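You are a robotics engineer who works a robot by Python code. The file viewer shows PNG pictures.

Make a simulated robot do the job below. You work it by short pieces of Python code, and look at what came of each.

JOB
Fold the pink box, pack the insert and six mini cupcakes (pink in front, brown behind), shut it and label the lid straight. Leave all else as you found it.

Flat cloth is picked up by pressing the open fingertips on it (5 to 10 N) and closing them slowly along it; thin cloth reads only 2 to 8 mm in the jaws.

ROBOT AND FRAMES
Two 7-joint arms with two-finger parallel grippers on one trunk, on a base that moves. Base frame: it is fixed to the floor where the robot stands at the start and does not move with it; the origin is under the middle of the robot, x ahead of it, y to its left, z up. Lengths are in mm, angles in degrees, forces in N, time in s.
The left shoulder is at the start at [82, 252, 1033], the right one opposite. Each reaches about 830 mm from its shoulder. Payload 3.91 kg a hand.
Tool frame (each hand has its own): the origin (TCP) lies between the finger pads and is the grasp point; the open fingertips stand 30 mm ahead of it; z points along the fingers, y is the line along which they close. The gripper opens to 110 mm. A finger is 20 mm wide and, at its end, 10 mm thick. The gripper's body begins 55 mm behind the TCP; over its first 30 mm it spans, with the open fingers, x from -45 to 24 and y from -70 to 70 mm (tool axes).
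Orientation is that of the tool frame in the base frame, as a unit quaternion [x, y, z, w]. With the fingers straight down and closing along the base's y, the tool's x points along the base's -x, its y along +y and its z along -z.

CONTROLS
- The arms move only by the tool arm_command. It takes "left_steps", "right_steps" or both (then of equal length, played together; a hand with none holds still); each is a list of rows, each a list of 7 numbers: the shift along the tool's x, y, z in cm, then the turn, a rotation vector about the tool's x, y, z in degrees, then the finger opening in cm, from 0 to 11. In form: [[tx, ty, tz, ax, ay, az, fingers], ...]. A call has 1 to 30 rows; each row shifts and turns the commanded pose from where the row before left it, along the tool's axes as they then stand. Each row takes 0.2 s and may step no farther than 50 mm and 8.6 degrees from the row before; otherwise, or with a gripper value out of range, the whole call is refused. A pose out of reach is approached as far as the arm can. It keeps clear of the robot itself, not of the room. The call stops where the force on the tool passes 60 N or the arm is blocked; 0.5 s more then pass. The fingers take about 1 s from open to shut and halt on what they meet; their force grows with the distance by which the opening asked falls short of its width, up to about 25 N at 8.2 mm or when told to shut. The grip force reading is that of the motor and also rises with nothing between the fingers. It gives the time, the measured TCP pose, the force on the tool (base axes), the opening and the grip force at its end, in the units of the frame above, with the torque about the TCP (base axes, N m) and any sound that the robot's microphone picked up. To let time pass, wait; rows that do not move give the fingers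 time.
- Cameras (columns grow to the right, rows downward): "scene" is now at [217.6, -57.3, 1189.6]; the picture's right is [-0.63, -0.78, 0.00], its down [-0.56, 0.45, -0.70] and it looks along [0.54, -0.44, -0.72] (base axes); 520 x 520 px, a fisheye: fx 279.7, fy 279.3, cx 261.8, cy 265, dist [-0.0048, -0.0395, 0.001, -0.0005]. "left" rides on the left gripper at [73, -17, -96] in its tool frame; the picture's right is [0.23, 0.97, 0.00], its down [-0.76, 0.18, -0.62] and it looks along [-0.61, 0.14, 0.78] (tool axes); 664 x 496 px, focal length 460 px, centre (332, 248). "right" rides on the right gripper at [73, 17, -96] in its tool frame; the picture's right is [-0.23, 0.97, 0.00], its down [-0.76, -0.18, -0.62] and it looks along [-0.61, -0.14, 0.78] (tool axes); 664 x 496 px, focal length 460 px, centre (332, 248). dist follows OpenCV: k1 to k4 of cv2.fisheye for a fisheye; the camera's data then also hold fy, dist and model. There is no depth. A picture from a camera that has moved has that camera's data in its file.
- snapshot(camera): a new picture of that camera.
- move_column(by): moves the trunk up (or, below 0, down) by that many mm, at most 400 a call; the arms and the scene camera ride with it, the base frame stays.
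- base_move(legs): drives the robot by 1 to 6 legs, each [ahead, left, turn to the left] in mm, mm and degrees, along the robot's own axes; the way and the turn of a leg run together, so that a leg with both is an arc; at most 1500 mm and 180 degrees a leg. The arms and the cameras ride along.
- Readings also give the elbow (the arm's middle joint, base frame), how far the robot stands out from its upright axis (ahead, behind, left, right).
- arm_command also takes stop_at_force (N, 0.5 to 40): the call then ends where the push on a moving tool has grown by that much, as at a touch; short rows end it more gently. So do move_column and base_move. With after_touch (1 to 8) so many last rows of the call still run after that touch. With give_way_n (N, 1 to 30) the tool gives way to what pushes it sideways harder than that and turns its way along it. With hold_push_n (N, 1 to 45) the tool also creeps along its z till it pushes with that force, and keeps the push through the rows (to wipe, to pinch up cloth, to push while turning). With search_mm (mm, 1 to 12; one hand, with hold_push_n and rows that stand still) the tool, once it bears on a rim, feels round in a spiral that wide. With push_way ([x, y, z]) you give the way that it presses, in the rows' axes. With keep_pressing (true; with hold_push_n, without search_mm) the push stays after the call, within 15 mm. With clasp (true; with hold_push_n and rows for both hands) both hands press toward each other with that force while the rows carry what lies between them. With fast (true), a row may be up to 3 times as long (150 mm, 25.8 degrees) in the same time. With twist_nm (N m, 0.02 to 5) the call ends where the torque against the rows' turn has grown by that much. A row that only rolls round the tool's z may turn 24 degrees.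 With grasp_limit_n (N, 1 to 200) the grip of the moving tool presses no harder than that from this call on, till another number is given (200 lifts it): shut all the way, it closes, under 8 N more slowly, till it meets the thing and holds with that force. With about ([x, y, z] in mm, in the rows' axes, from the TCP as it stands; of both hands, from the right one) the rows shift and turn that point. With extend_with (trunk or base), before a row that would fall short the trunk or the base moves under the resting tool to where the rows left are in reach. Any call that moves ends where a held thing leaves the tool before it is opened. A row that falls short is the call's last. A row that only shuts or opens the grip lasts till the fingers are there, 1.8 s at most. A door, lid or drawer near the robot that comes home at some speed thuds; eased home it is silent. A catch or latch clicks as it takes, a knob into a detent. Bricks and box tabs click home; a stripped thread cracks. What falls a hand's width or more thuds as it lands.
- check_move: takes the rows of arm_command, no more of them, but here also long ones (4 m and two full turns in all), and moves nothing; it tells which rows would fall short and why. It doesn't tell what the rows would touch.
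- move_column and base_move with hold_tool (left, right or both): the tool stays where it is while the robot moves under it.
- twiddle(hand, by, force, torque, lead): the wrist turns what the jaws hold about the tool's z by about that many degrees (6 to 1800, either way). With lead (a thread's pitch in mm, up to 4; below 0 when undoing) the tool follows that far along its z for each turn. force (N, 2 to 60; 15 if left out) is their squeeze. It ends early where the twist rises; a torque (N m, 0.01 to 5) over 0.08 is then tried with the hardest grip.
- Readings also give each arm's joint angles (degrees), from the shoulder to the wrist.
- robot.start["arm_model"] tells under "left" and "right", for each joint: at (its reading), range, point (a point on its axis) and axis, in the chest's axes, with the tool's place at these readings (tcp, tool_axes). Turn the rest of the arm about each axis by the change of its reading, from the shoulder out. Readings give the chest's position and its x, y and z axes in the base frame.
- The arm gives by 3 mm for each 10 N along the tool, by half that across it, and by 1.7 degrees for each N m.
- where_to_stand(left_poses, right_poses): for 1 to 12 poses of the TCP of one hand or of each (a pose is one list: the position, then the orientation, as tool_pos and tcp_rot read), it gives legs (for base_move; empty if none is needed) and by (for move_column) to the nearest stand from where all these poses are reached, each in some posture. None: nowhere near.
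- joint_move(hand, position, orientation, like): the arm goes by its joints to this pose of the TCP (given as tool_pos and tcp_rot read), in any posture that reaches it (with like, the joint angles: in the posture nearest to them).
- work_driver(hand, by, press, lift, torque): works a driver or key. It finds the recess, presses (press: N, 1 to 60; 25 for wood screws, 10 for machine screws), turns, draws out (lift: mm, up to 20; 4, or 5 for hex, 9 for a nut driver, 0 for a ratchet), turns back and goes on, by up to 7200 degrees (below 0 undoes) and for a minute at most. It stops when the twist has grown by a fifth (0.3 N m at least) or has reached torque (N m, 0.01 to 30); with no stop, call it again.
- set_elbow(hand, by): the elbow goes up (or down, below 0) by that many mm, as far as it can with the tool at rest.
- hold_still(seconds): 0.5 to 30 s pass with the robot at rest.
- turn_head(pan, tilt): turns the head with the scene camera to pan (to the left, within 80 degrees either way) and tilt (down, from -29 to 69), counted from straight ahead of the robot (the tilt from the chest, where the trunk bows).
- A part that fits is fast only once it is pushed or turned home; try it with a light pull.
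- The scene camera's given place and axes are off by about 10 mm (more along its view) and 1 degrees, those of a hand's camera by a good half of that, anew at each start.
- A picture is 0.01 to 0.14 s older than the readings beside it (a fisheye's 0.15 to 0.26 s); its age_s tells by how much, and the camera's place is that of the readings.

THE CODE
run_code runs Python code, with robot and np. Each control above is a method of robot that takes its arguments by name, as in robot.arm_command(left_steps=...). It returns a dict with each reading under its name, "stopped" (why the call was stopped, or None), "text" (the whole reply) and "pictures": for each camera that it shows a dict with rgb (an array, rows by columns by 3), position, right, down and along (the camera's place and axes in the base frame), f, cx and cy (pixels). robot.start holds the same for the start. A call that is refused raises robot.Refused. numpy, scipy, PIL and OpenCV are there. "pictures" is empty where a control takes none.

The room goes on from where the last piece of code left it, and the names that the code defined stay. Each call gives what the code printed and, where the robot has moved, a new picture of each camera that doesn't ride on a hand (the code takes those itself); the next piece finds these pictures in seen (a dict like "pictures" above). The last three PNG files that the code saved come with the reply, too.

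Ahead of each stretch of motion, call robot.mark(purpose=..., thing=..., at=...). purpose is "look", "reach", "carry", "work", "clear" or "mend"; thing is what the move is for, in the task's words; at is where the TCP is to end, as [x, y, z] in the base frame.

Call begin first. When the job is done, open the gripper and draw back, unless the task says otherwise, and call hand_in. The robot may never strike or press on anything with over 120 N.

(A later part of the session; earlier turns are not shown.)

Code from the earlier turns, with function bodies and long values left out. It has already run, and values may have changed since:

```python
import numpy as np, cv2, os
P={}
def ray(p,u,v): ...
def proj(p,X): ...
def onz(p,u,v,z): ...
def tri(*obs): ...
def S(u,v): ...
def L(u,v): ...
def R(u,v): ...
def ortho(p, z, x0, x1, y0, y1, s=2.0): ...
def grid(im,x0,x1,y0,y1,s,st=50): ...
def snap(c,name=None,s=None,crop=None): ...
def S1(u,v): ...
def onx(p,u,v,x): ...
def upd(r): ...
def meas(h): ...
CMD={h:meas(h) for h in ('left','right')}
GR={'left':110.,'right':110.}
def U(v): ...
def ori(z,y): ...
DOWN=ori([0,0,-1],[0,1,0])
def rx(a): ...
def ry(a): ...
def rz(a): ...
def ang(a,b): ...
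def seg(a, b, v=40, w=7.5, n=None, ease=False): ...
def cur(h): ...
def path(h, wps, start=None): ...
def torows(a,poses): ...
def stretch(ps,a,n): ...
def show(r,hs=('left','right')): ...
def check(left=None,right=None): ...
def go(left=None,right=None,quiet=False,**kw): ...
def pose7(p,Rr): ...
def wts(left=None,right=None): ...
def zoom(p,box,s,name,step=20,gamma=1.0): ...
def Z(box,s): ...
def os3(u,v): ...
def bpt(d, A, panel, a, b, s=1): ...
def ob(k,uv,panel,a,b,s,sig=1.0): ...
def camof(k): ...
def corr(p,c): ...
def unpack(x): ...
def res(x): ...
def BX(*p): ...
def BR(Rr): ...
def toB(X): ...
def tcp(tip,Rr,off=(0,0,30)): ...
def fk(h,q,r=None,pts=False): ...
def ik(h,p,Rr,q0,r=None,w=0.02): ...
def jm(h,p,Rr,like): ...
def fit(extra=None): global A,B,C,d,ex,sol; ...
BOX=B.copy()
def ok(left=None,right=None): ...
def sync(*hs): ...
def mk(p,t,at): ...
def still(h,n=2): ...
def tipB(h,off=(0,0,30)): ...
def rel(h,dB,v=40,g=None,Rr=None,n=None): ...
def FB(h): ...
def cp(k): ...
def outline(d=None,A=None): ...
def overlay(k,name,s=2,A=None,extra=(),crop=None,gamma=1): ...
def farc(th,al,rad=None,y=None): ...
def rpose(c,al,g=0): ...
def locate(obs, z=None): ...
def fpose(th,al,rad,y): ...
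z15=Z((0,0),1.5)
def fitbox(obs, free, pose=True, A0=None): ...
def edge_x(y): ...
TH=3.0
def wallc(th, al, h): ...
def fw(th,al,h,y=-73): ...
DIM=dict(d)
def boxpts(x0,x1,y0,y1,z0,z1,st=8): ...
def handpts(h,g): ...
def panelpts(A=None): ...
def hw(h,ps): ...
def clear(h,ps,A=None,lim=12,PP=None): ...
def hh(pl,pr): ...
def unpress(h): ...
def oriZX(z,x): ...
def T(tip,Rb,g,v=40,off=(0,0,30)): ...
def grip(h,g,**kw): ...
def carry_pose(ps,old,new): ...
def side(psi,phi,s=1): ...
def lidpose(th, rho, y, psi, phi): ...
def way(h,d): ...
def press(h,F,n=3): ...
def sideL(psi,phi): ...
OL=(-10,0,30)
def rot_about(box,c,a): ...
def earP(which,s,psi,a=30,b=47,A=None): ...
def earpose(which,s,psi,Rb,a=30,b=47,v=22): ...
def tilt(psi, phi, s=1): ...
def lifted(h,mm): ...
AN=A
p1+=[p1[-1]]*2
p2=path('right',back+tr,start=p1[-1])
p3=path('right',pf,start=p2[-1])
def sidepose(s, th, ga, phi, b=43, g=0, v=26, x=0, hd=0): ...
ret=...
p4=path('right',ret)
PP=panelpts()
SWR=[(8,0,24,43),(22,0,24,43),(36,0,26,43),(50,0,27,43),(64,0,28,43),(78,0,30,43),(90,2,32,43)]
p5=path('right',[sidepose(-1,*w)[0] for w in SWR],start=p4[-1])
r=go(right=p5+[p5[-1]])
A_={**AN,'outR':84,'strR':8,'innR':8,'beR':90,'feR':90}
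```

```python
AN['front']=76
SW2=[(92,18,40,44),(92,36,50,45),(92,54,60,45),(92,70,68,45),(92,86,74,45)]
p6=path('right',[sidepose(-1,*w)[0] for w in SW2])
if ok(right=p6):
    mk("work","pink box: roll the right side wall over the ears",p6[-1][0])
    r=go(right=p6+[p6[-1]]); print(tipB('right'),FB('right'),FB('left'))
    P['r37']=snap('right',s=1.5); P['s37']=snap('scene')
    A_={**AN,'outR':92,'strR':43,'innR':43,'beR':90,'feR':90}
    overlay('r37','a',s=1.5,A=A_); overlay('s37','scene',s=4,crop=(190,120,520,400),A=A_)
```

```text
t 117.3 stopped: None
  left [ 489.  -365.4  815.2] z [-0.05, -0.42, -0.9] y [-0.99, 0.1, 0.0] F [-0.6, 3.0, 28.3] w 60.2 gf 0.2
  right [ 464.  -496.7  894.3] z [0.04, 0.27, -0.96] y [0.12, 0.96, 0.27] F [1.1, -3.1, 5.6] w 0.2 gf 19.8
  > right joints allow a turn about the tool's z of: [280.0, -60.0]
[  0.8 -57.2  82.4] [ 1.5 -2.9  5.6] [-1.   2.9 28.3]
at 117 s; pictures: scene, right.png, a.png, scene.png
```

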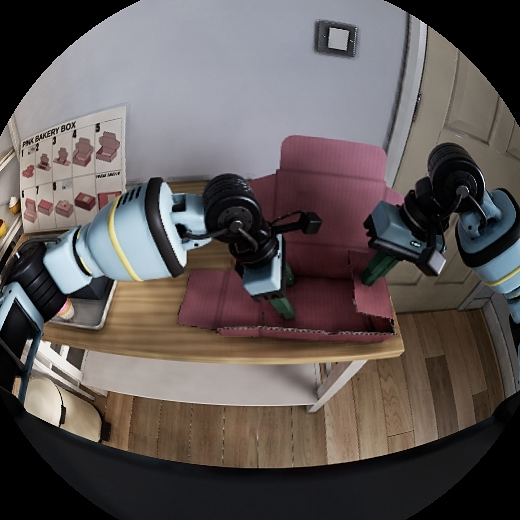

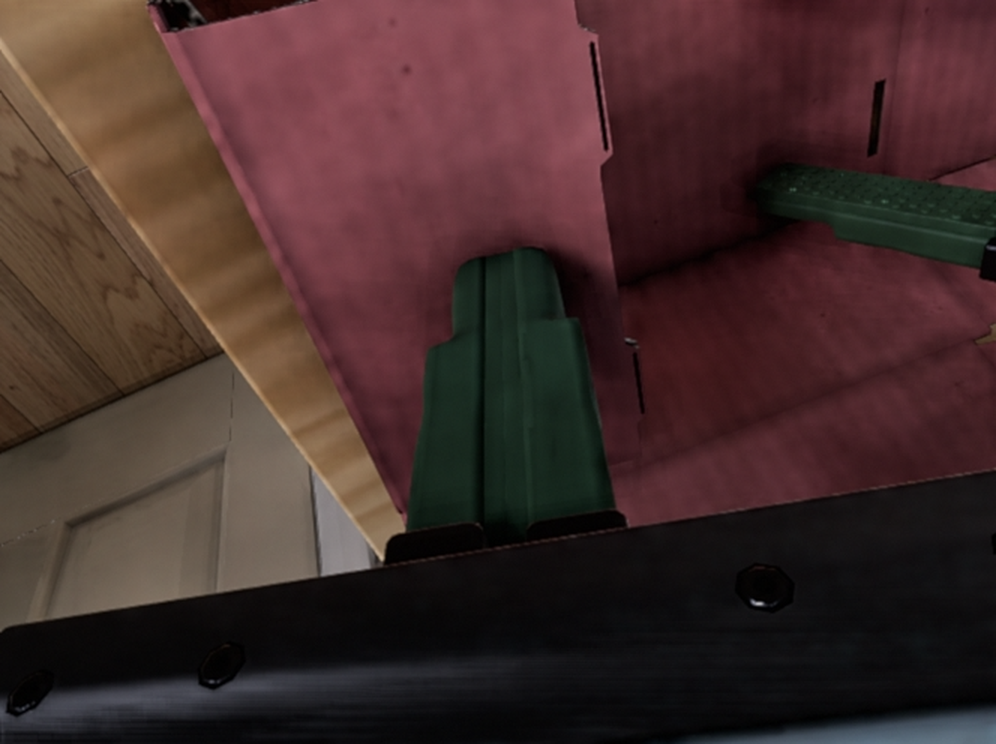

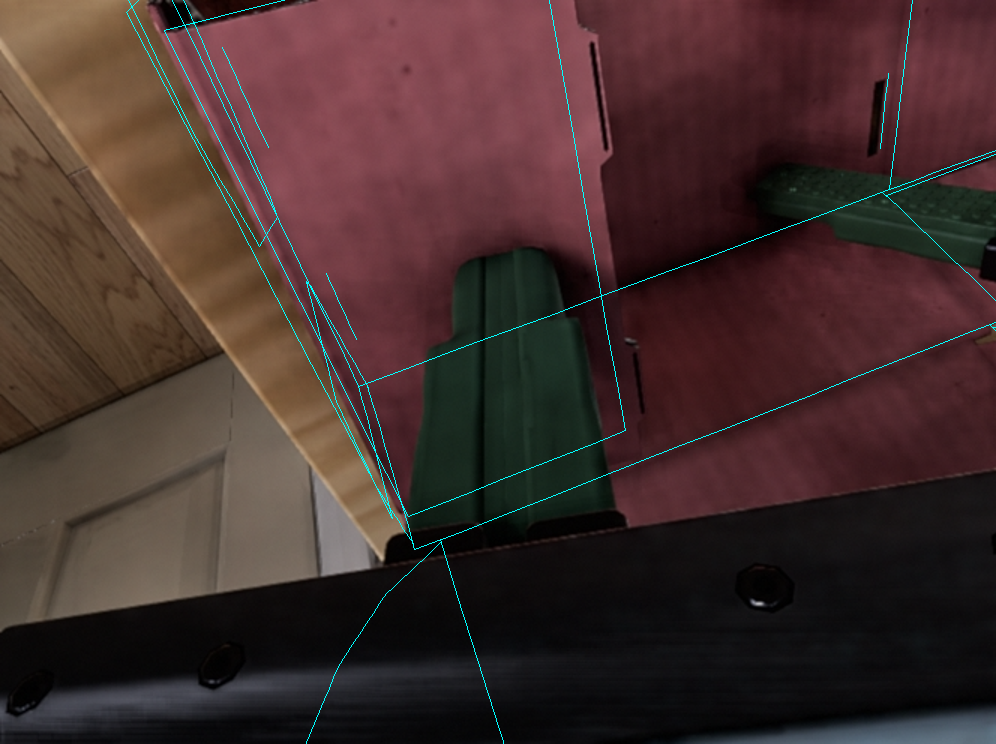

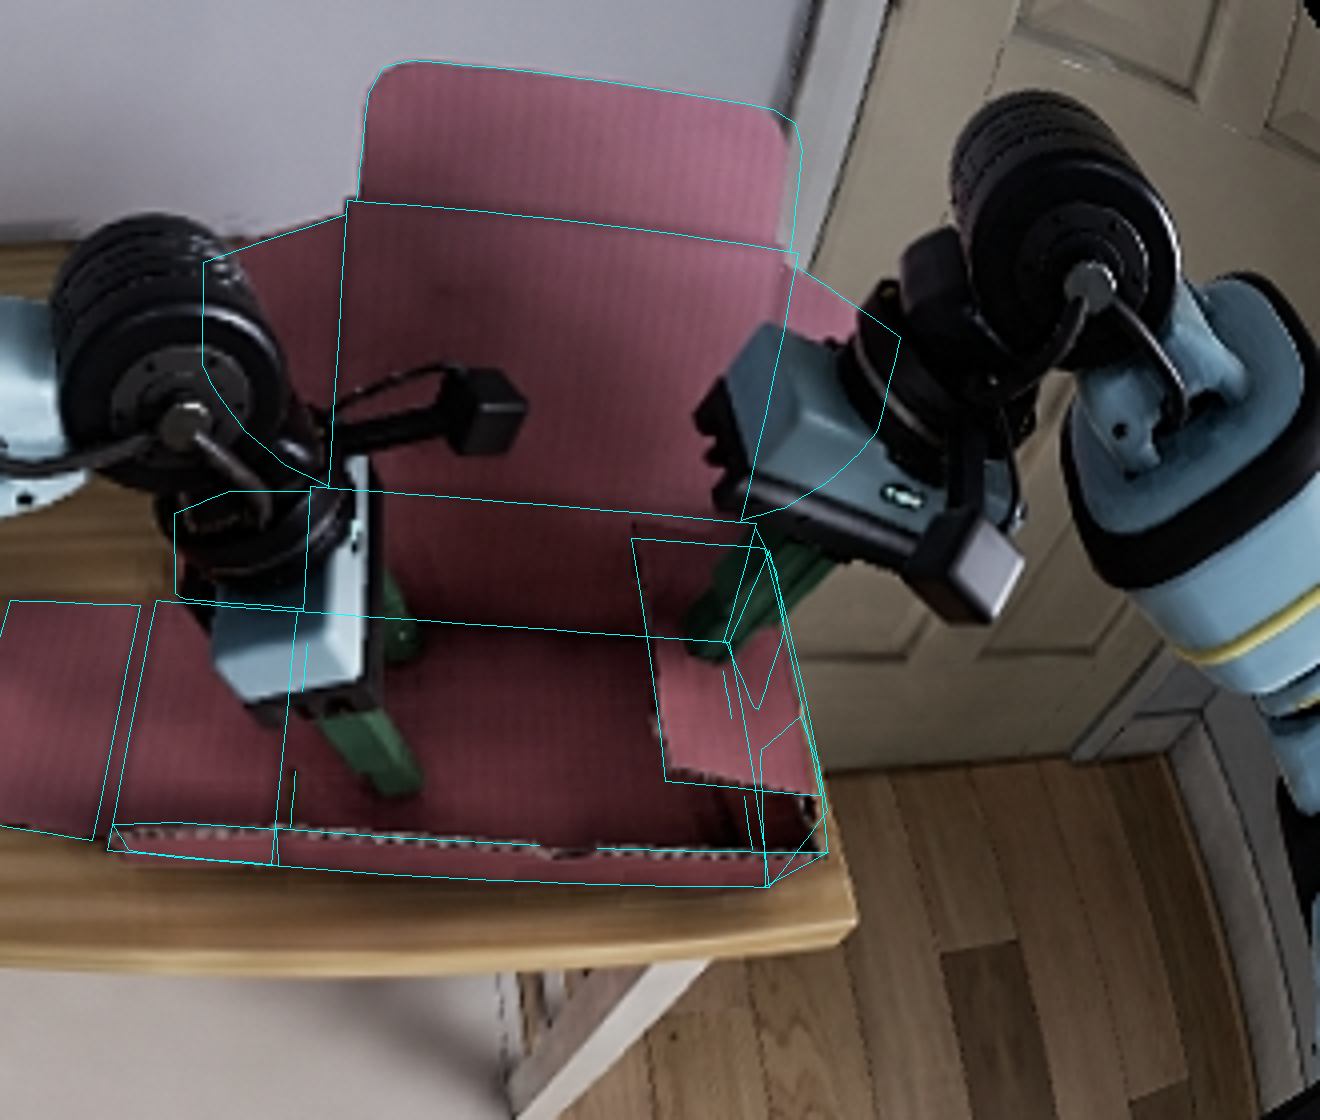

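```python
def straddle(s,yin,z,g,phi=90,x=0):
    # inboard pad's tip edge at |y|=yin, height z
    Rb=tilt(0,phi,-s); off=(0,-s*g/2,30); return T((x,s*yin,z),Rb,g,off=off)[:3]
def innerP(ga,b=44,th=90):
    s1=min(90,ga/2+4); A_={**AN,'outL':th,'strL':s1,'innL':ga-s1}; t=np.radians(th+ga)
    Pp=bpt(DIM,A_,'inn',0,b,1)-TH*np.array([0,-np.sin(t),np.cos(t)]); return Pp[1],Pp[2]
for ga in (85,100,115,130,145,160,170,180): print(ga,np.array(innerP(ga)))
c=toB(CMD['right'][0]+CMD['right'][1].apply([0,0,30])); print(c)
p7=[straddle(-1,57,79,0,79),straddle(-1,57,79,8,84),straddle(-1,57,79,18,88),straddle(-1,57,79,29,91),straddle(-1,57,79,40,92),straddle(-1,57,79,51,92),straddle(-1,57,79,61,92)]
print([hh(cur('left'),v) for v in p7])
```

```text
85 [59.4 80. ]
100 [58.5 67.8]
115 [60.8 55.8]
130 [65.9 44.8]
145 [73.5 35.6]
160 [83.2 28.7]
170 [90.4 25.6]
180 [98.  24.3]
[ -0.  -55.9  79. ]
[16, 12, 11, 11, 15, 20, 25]
at 117 s; pictures: none, as the robot has not moved
```

```python
p7=[straddle(-1,56,79,g,ph) for g,ph in [(0,77),(8,81),(18,85),(29,88),(40,91),(50,92),(59,92)]]
if ok(right=p7):
    mk("work","pink box: roll the right side wall over the ears",p7[-1][0])
    r=go(right=p7+[p7[-1]]); g_=r['right_gripper_width']; print(tipB('right',(0,g_/2,30)),tipB('right',(0,-g_/2,30)),FB('right'))
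    P['r38']=snap('right',s=1.5); P['s38']=snap('scene')
    A_={**AN,'outR':92,'strR':43,'innR':43,'beR':90,'feR':90}
    overlay('s38','scene',s=4,crop=(190,120,520,400),A=A_)
```

```text
t 119.0 stopped: None
  left [ 489.  -365.4  815.2] z [-0.04, -0.43, -0.9] y [-0.99, 0.11, -0.0] F [-0.4, 1.9, 26.7] w 60.2 gf 0.0
  right [ 459.5 -515.4  895.5] z [-0.0, -0.03, -1.0] y [0.13, 0.99, -0.03] F [0.2, 1.3, 3.4] w 59.8 gf 0.8
  > right joints allow a turn about the tool's z of: [280.0, -60.0]
[ -1.4 -55.3  81.7] [  -1.6 -115.1   83.3] [0.  1.3 3.4]
at 119 s; pictures: scene, right.png, scene.png
```

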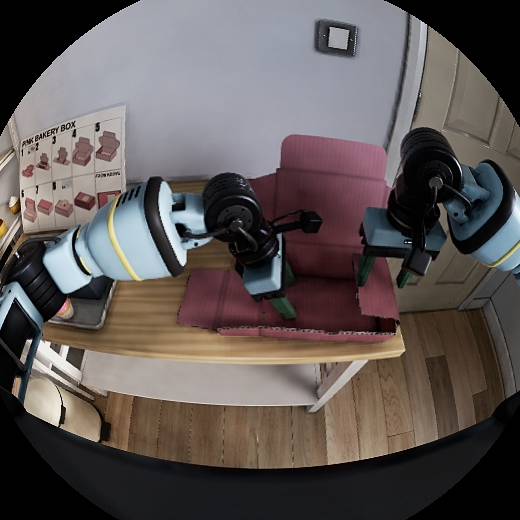

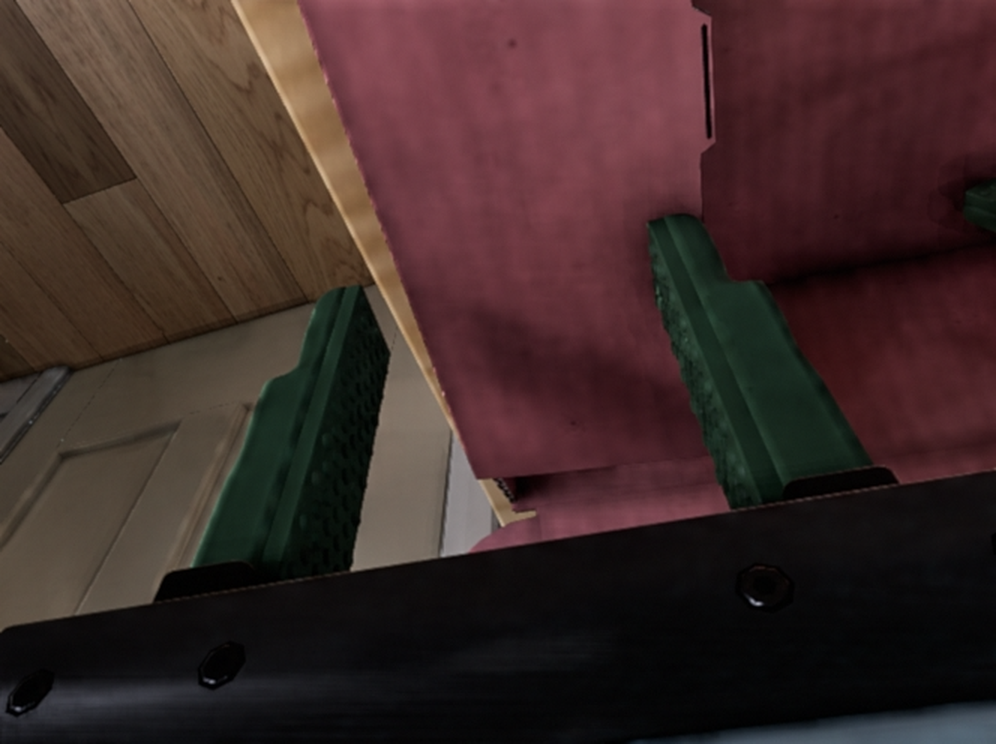

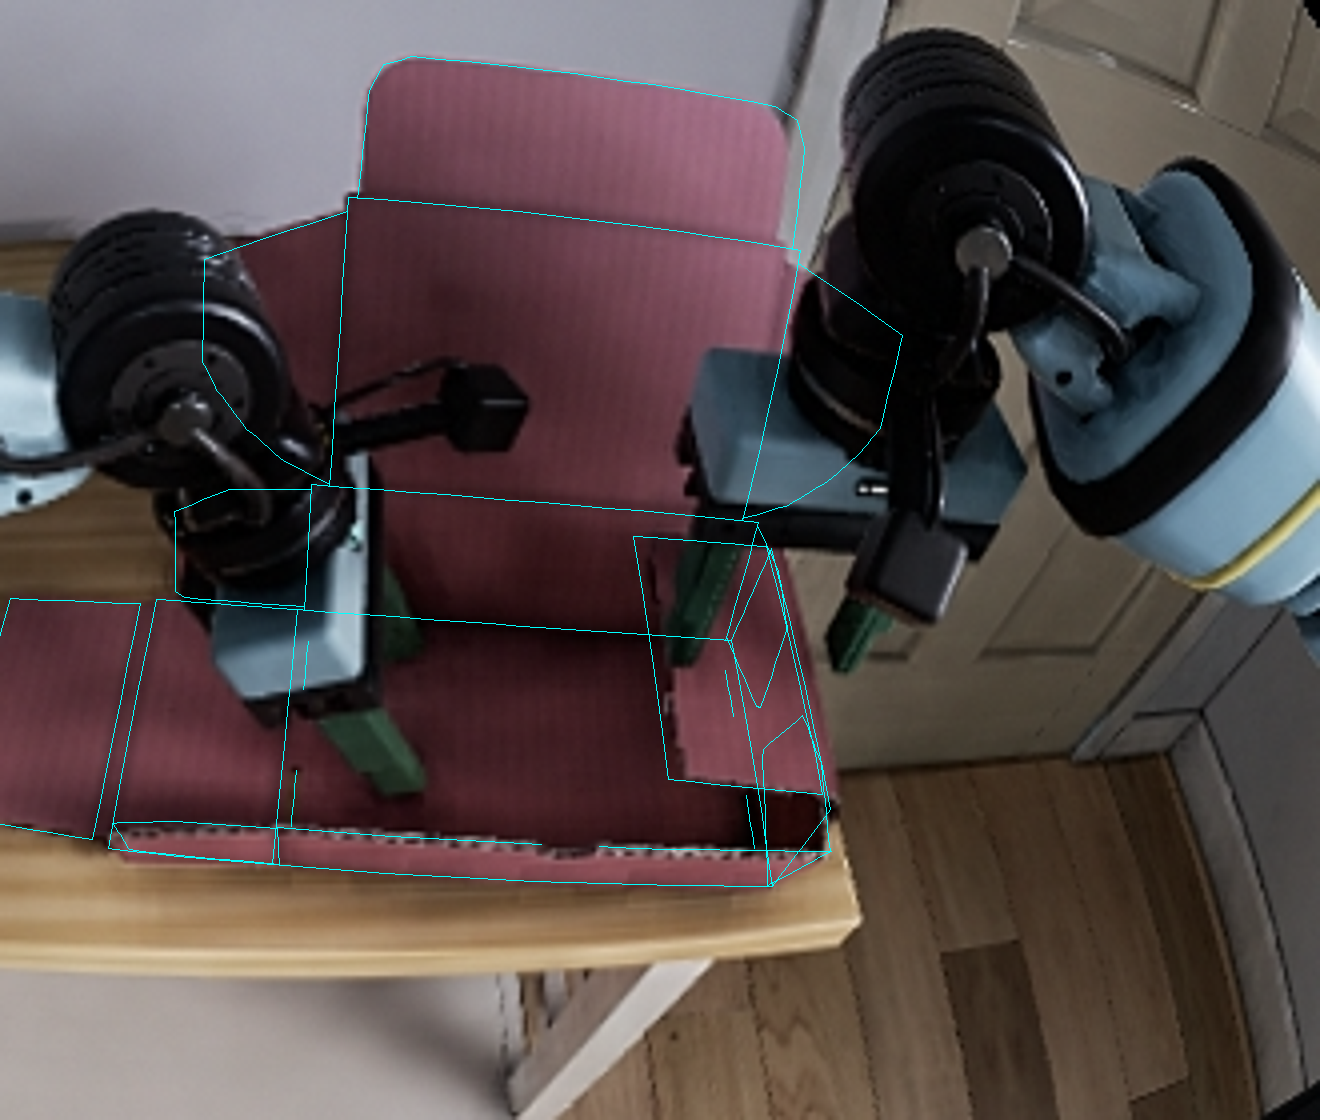

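```python
print([toB(onz(cp('r38'),*z15(*q),BOX[2]+77)) for q in [(300,0),(477,478),(400,265)]],[toB(onz(cp('r38'),*z15(*q),BOX[2]+82)) for q in [(700,160),(714,140)]])
def pinchpath(s,b,steps):
    out=[]
    for ga,yo in steps:
        yi,z=innerP(ga,b); out.append(straddle(s,yi,z-2,yo-yi,90+(2 if ga<100 else 0)))
    return out
p8=pinchpath(-1,49,[(92,118),(103,117),(114,115),(125,113),(135,112),(145,111.5),(154,111.5),(162,111.5)])
print([round(v[2],1) for v in p8])
if ok(right=p8):
    mk("work","pink box: roll the right side wall over the ears",p8[-1][0])
    r=go(right=p8+[p8[-1]]); g_=r['right_gripper_width']; print(tipB('right',(0,g_/2,30)),tipB('right',(0,-g_/2,30)),FB('right'))
    P['r39']=snap('right',s=1.5); P['s39']=snap('scene')
    A_={**AN,'outR':90,'strR':84,'innR':76,'beR':90,'feR':90}
    overlay('r39','a',s=1.5,A=A_); overlay('s39','scene',s=4,crop=(190,120,520,400),A=A_)
```

```text
[array([ -62.6, -108.1,   77. ]), array([  60.4, -109.1,   77. ]), array([  -9.3, -108.1,   77. ])] [array([-20.6, -44.1,  82. ]), array([-23.9, -41.4,  82. ])]
[np.float64(64.4), np.float64(63.1), np.float64(59.1), np.float64(53.2), np.float64(47.4), np.float64(40.8), np.float64(34.5), np.float64(28.4)]
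t 120.6 stopped: stopped in row 6 (right hand): the force on the tool passed its limit at 61 N (the readings are from after the stop); the commanded pose is now the measured one
  left [ 492.5 -366.5  814.9] z [-0.05, -0.43, -0.9] y [-0.99, 0.1, 0.0] F [1.2, -1.7, 3.5] w 60.1 gf 0.7
  right [ 463.7 -517.4  881.8] z [0.02, 0.07, -1.0] y [0.13, 0.99, 0.08] F [3.2, -1.3, 9.3] w 54.6 gf 0.0
  > right joints allow a turn about the tool's z of: [280.0, -60.0]
  > stops so far: 1, the hardest at 61 N
  > stopped in row 6 (right hand): the force on the tool passed its limit at 61 N (the readings are from after the stop); the commanded pose is now the measured one
[  3.3 -56.3  71. ] [   3.1 -110.8   66.8] [ 3.3 -0.9  9.3]
at 121 s; hardest force stop 61 N; pictures: scene, right.png, a.png, scene.png
```

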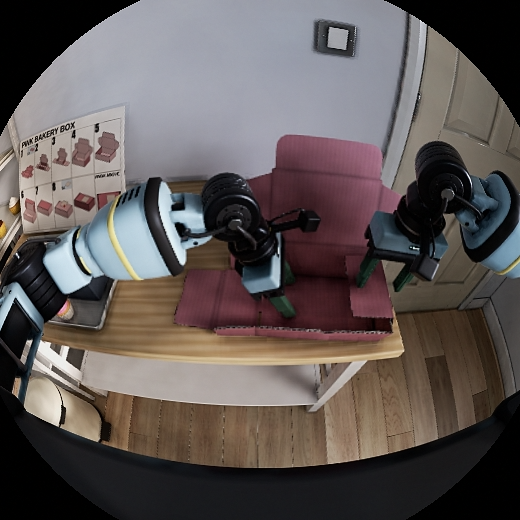

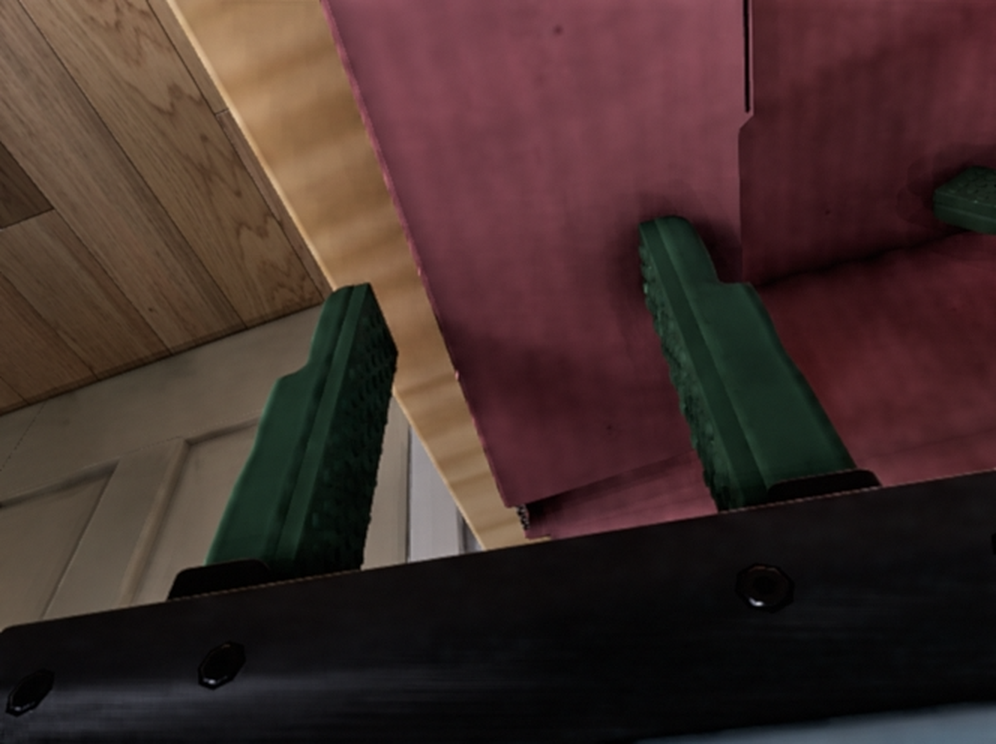

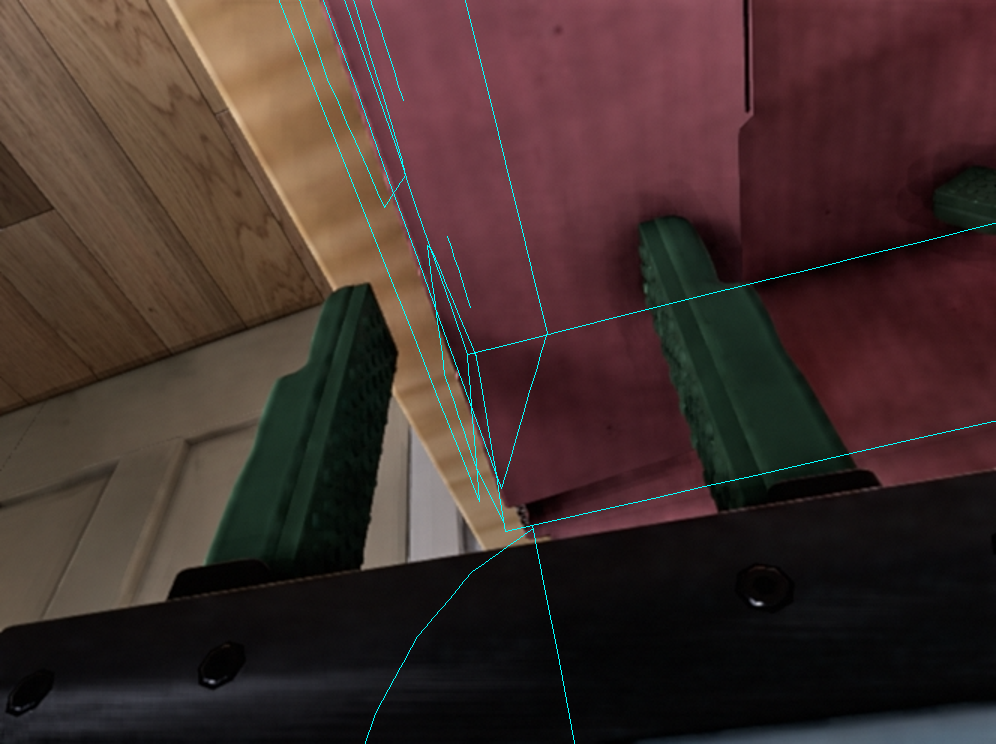

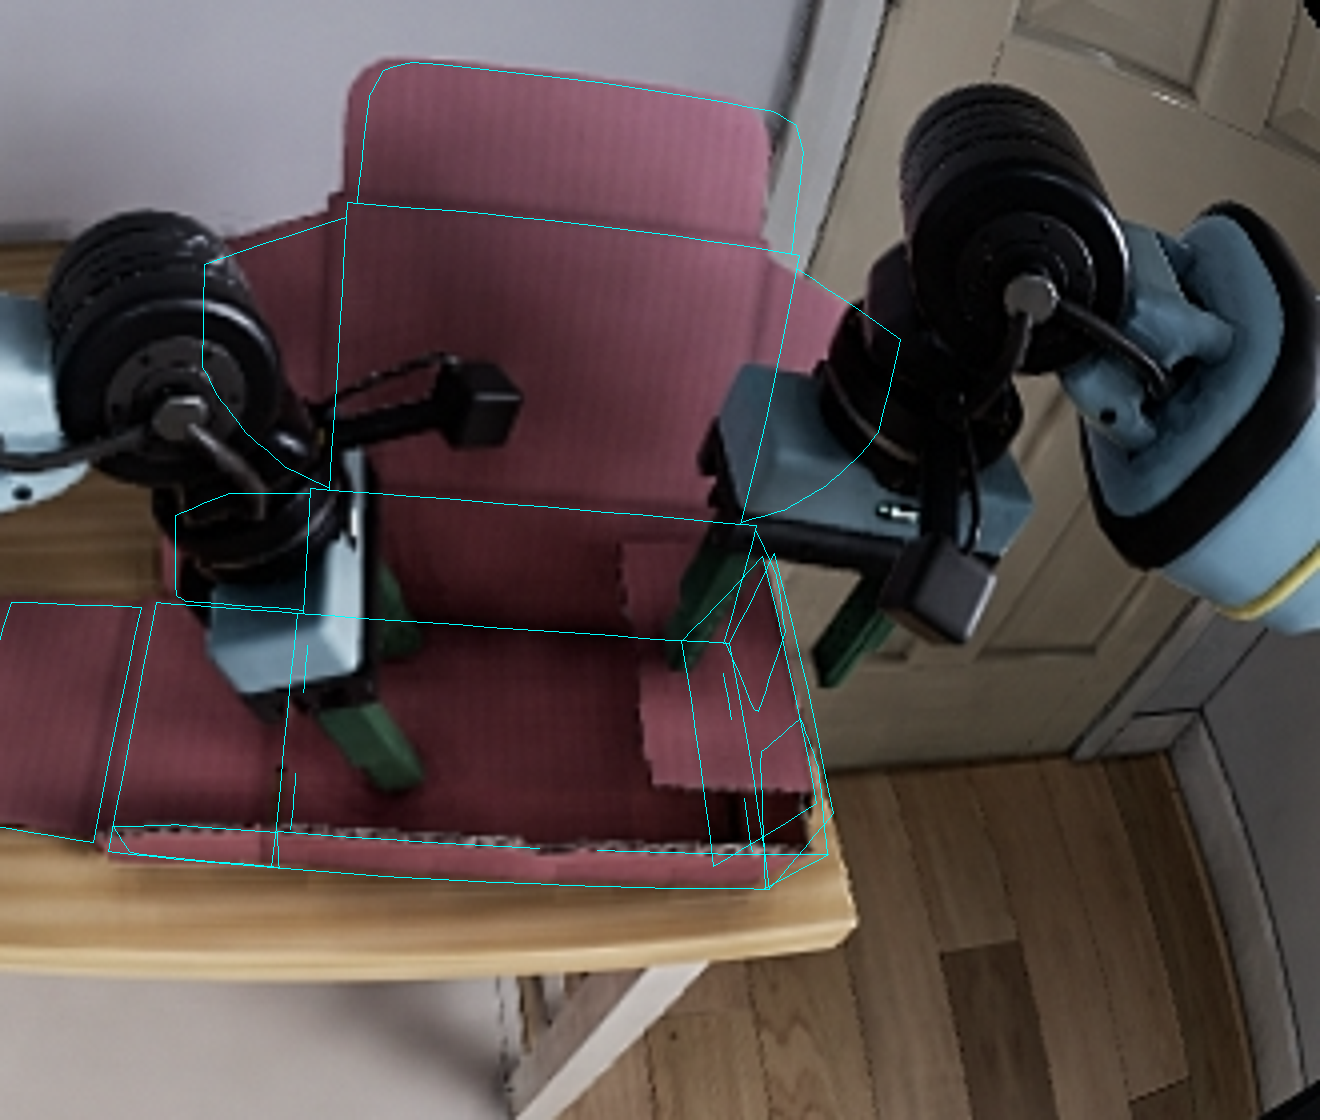

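```python
P['l39']=snap('left',s=1.5)
zoom(P['r39'],(300,290,420,380),10,'a',gamma=.6); zoom(P['s39'],(340,240,420,350),12,'b',gamma=.55)
print(tipB('left',OL),FB('left'))
```

```text
[12.9 63.5  0.5] [ 1.4 -1.5  3.5]
at 121 s; pictures: left.png, a.png, b.png
```

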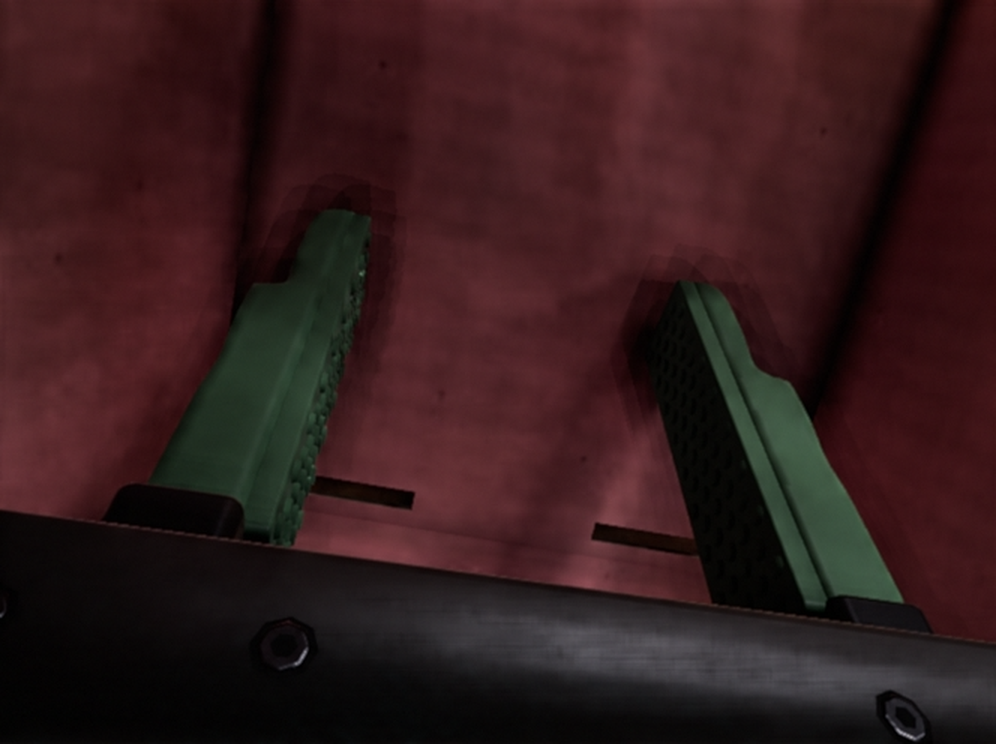

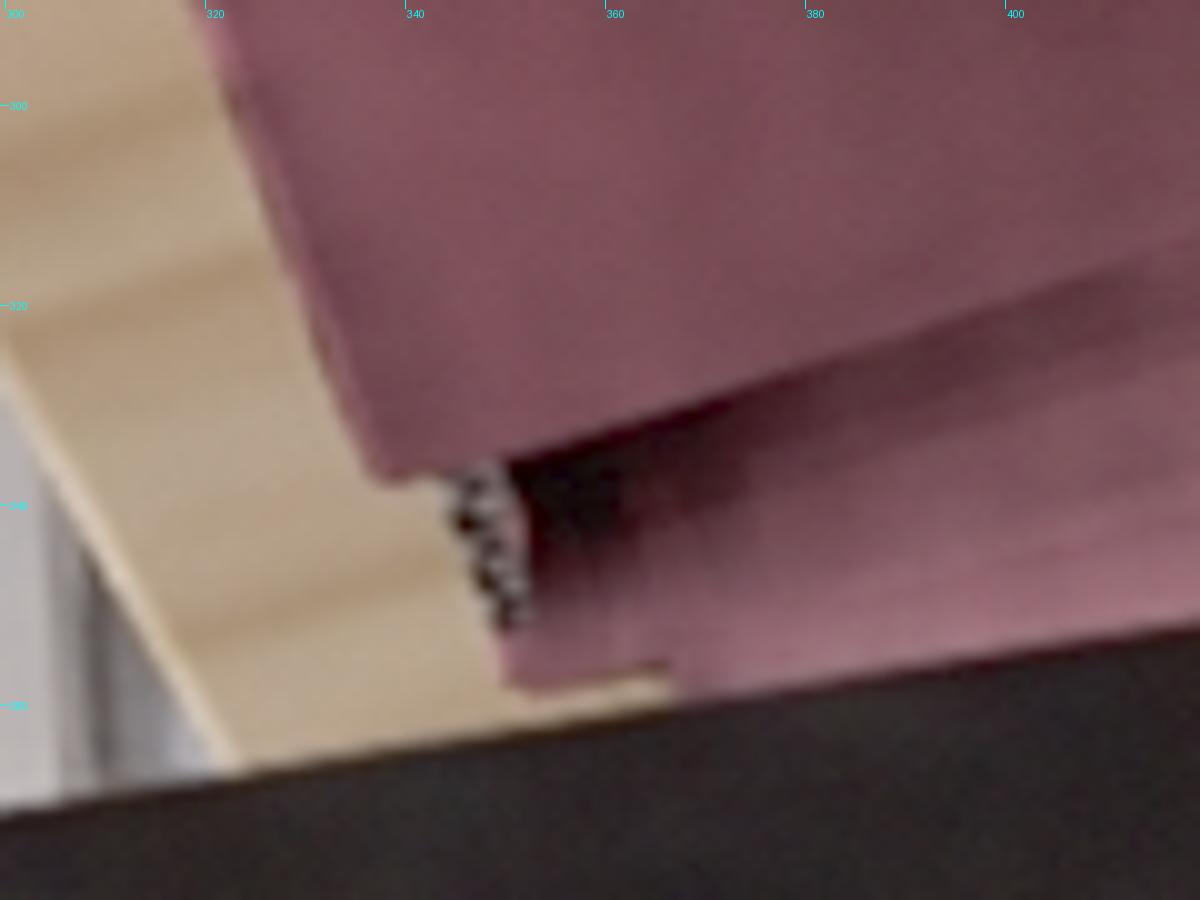

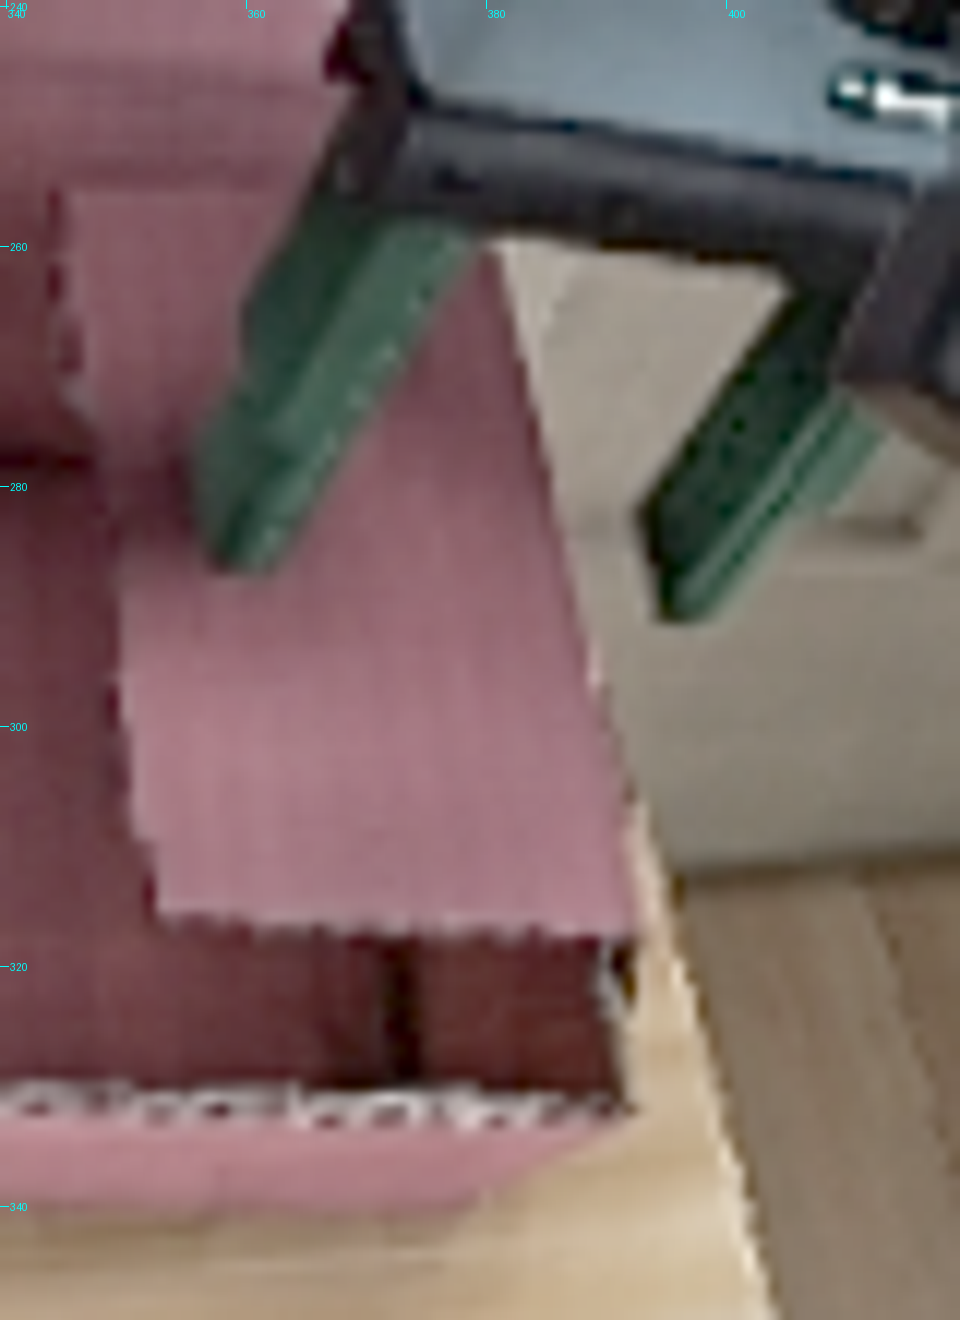

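```python
za=Z((300,290),10); zb=Z((340,240),12); z4=Z((190,120),4)
b,A=fitbox([('l39',z15(413,500),'base','sa-sl','sy',1),('l39',z15(594,532),'base','-sa+sl','sy',1),('s39',z4(333,194),'lid','Ld','Lw',1),('s39',z4(768,243),'lid','Ld','Lw',-1),('r39',za(668,672),'lid','0','Lw',-1),('r39',za(515,685),'back','Hb','We',-1),
   ('s39',zb(632,1108),'front','Hf','We',-1),('s39',z4(540,848),'front','Hf','nw',1)],['back','front'])
BOX[[0,1,3]]=b; AN=A
def onplane(k,uv,p0,n):
    o,dv=ray(cp(k),*uv); o=toB(o); dv=rz(-BOX[3]).apply(dv); return o+dv*((np.array(p0)-o)@n)/(dv@n)
t=np.radians(AN['back']); e=np.array([np.cos(t),0,np.sin(t)]); 
for q in [(530,620),(505,462),(445,480),(490,625)]: print('back ear top',onplane('r39',za(*q),np.array([67.4,0,0])+62.5*e,e))
for q in [(385,483),(190,0)]: print('silhouette',[onplane('r39',za(*q),[0,0,z],np.array([0,0,1.])) for z in(68,74)])
print('inner corner',toB(tri((cp('r39'),*z15(740,130)),(cp('s39'),*zb(115,680)))[0]),toB(tri((cp('r39'),*za(385,483)),(cp('s39'),*zb(490,215)))[0]))
print(tipB('right',(0,27.3,30)),tipB('right',(0,-27.3,30)))
for be in (70,72,76,78,82,86):
    print(be,[bpt(DIM,{**AN,'back':be,'beR':90},'be',a,b_,-1)[[0,2]].round(1).tolist() for a,b_ in((64,0),(62,36.7),(48.6,61.7))])
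A_={**AN,'outR':90,'strR':47,'innR':47,'beR':90,'feR':90}
overlay('r39','a',s=1.5,A=A_,gamma=.7); overlay('s39','b',s=10,crop=(320,230,420,350),A=A_,gamma=.6)
```

```text
pose [ 474.7 -428.2   -6.8] {'back': 66.1, 'front': 74.5} res [ 0.1  0.6  0.2 -0.1  1.3 -0.3  1.3 -0.5  1.  -0.6 -1.   2.1  2.1  0.6
 -2.7 -0.6]
back ear top [  95.3 -103.5   56. ]
back ear top [  72.  -100.7   66.3]
back ear top [  72.5 -103.5   66.1]
back ear top [  94.7 -105.4   56.3]
silhouette [array([  69.6, -105.6,   68. ]), array([  62.7, -104.5,   74. ])]
silhouette [array([  40.1, -106.2,   68. ]), array([  34.6, -105.1,   74. ])]
inner corner [-20.1 -36.5  63.4] [  59.2 -103.7   75.4]
[  0.2 -60.3  71. ] [  -0.2 -114.8   66.8]
70 [[89.3, 60.1], [54.1, 70.8], [26.0, 66.8]]
72 [[87.2, 60.9], [51.6, 70.3], [23.7, 65.3]]
76 [[82.9, 62.1], [46.8, 69.0], [19.3, 62.1]]
78 [[80.7, 62.6], [44.4, 68.3], [17.1, 60.4]]
82 [[76.3, 63.4], [39.7, 66.5], [13.0, 56.7]]
86 [[71.8, 63.8], [35.1, 64.4], [9.2, 52.8]]
at 121 s; pictures: a.png, b.png
```

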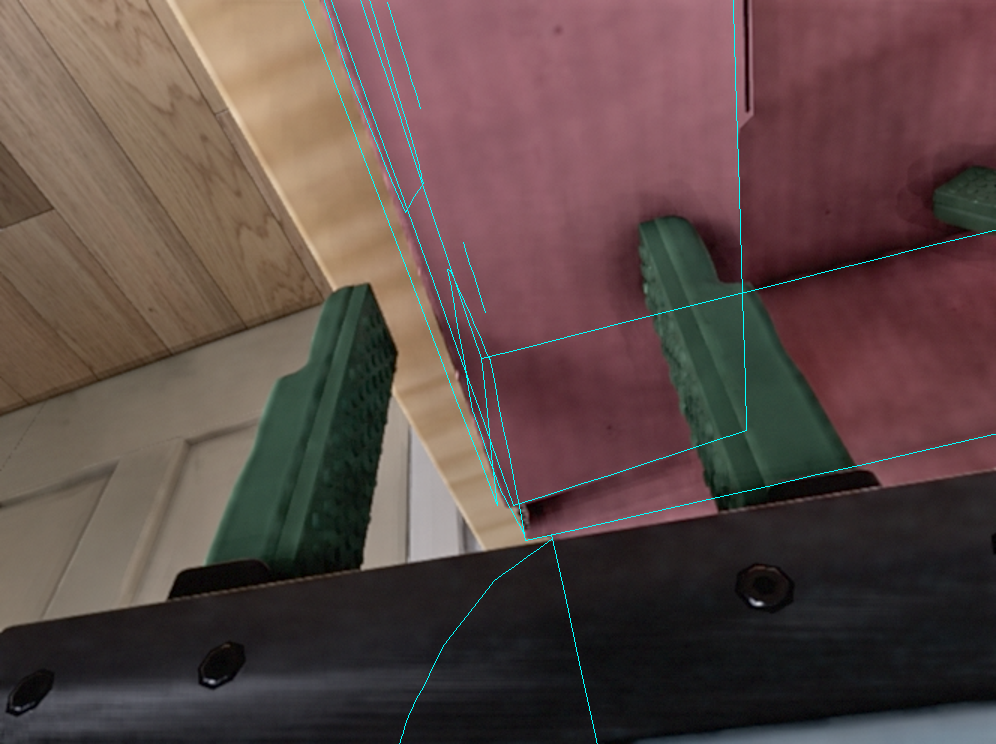

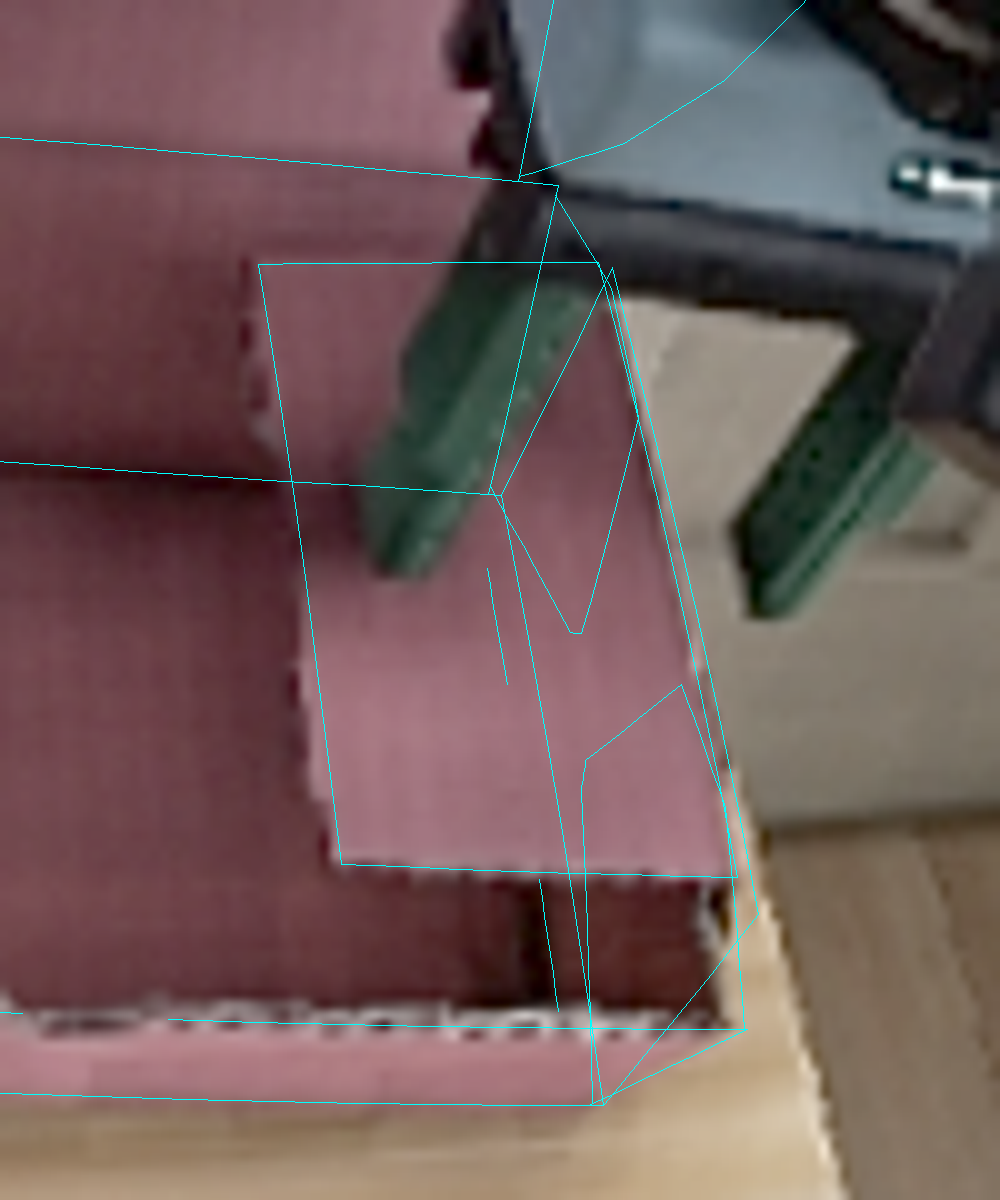

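```python
mk("mend","pink box: hold the base down",meas('left')[0]); r=press('left',26,3)
sync('right'); GR['right']=54.6
Rv=oriZX([0,0,-1],[0,1,0])
pr=path('right',[T((0,-92,100),DOWN,54,16),T((0,-108,135),DOWN,54,22),T((2,-120,158),rz(-12)*DOWN,54,25),T((5,-114,150),Rv,64)])
print([hh(cur('left'),v) for v in pr])
if ok(right=pr):
    mk("mend","pink box: free the side wall, then over the right ears",pr[-1][0])
    r=go(right=pr); print(tipB('right'),FB('right'),FB('left'))
    P['r40']=snap('right',s=1.5); P['s40']=snap('scene')
    A_={**AN,'outR':45,'strR':22,'innR':22,'beR':82,'feR':80}
    overlay('r40','a',s=1.5,A=A_,gamma=.7); overlay('s40','scene',s=4,crop=(190,120,520,400),A=A_,gamma=.7)
```

```text
press left [10.5 50.4  4.5] [-1.2  1.8 25.7] None
[32, 33, 48, 66, 79, 87, 86, 85, 86, 88, 90, 94, 96, 94, 94, 93, 92]
t 125.6 stopped: None
  left [ 492.5 -366.3  814.4] z [-0.04, -0.44, -0.9] y [-0.99, 0.1, -0.0] F [-1.4, 2.7, 25.7] w 60.1 gf 0.5
  right [ 466.  -539.3  958. ] z [-0.0, -0.01, -1.0] y [0.99, -0.11, -0.0] F [0.0, -0.3, -0.5] w 63.6 gf 0.1
  > right joints allow a turn about the tool's z of: [200.0, -150.0]
  > stops so far: 1, the hardest at 61 N
[   4.5 -111.7  145. ] [ 0.  -0.3 -0.5] [-1.7  2.5 25.7]
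at 126 s; pictures: scene, right.png, a.png, scene.png
```

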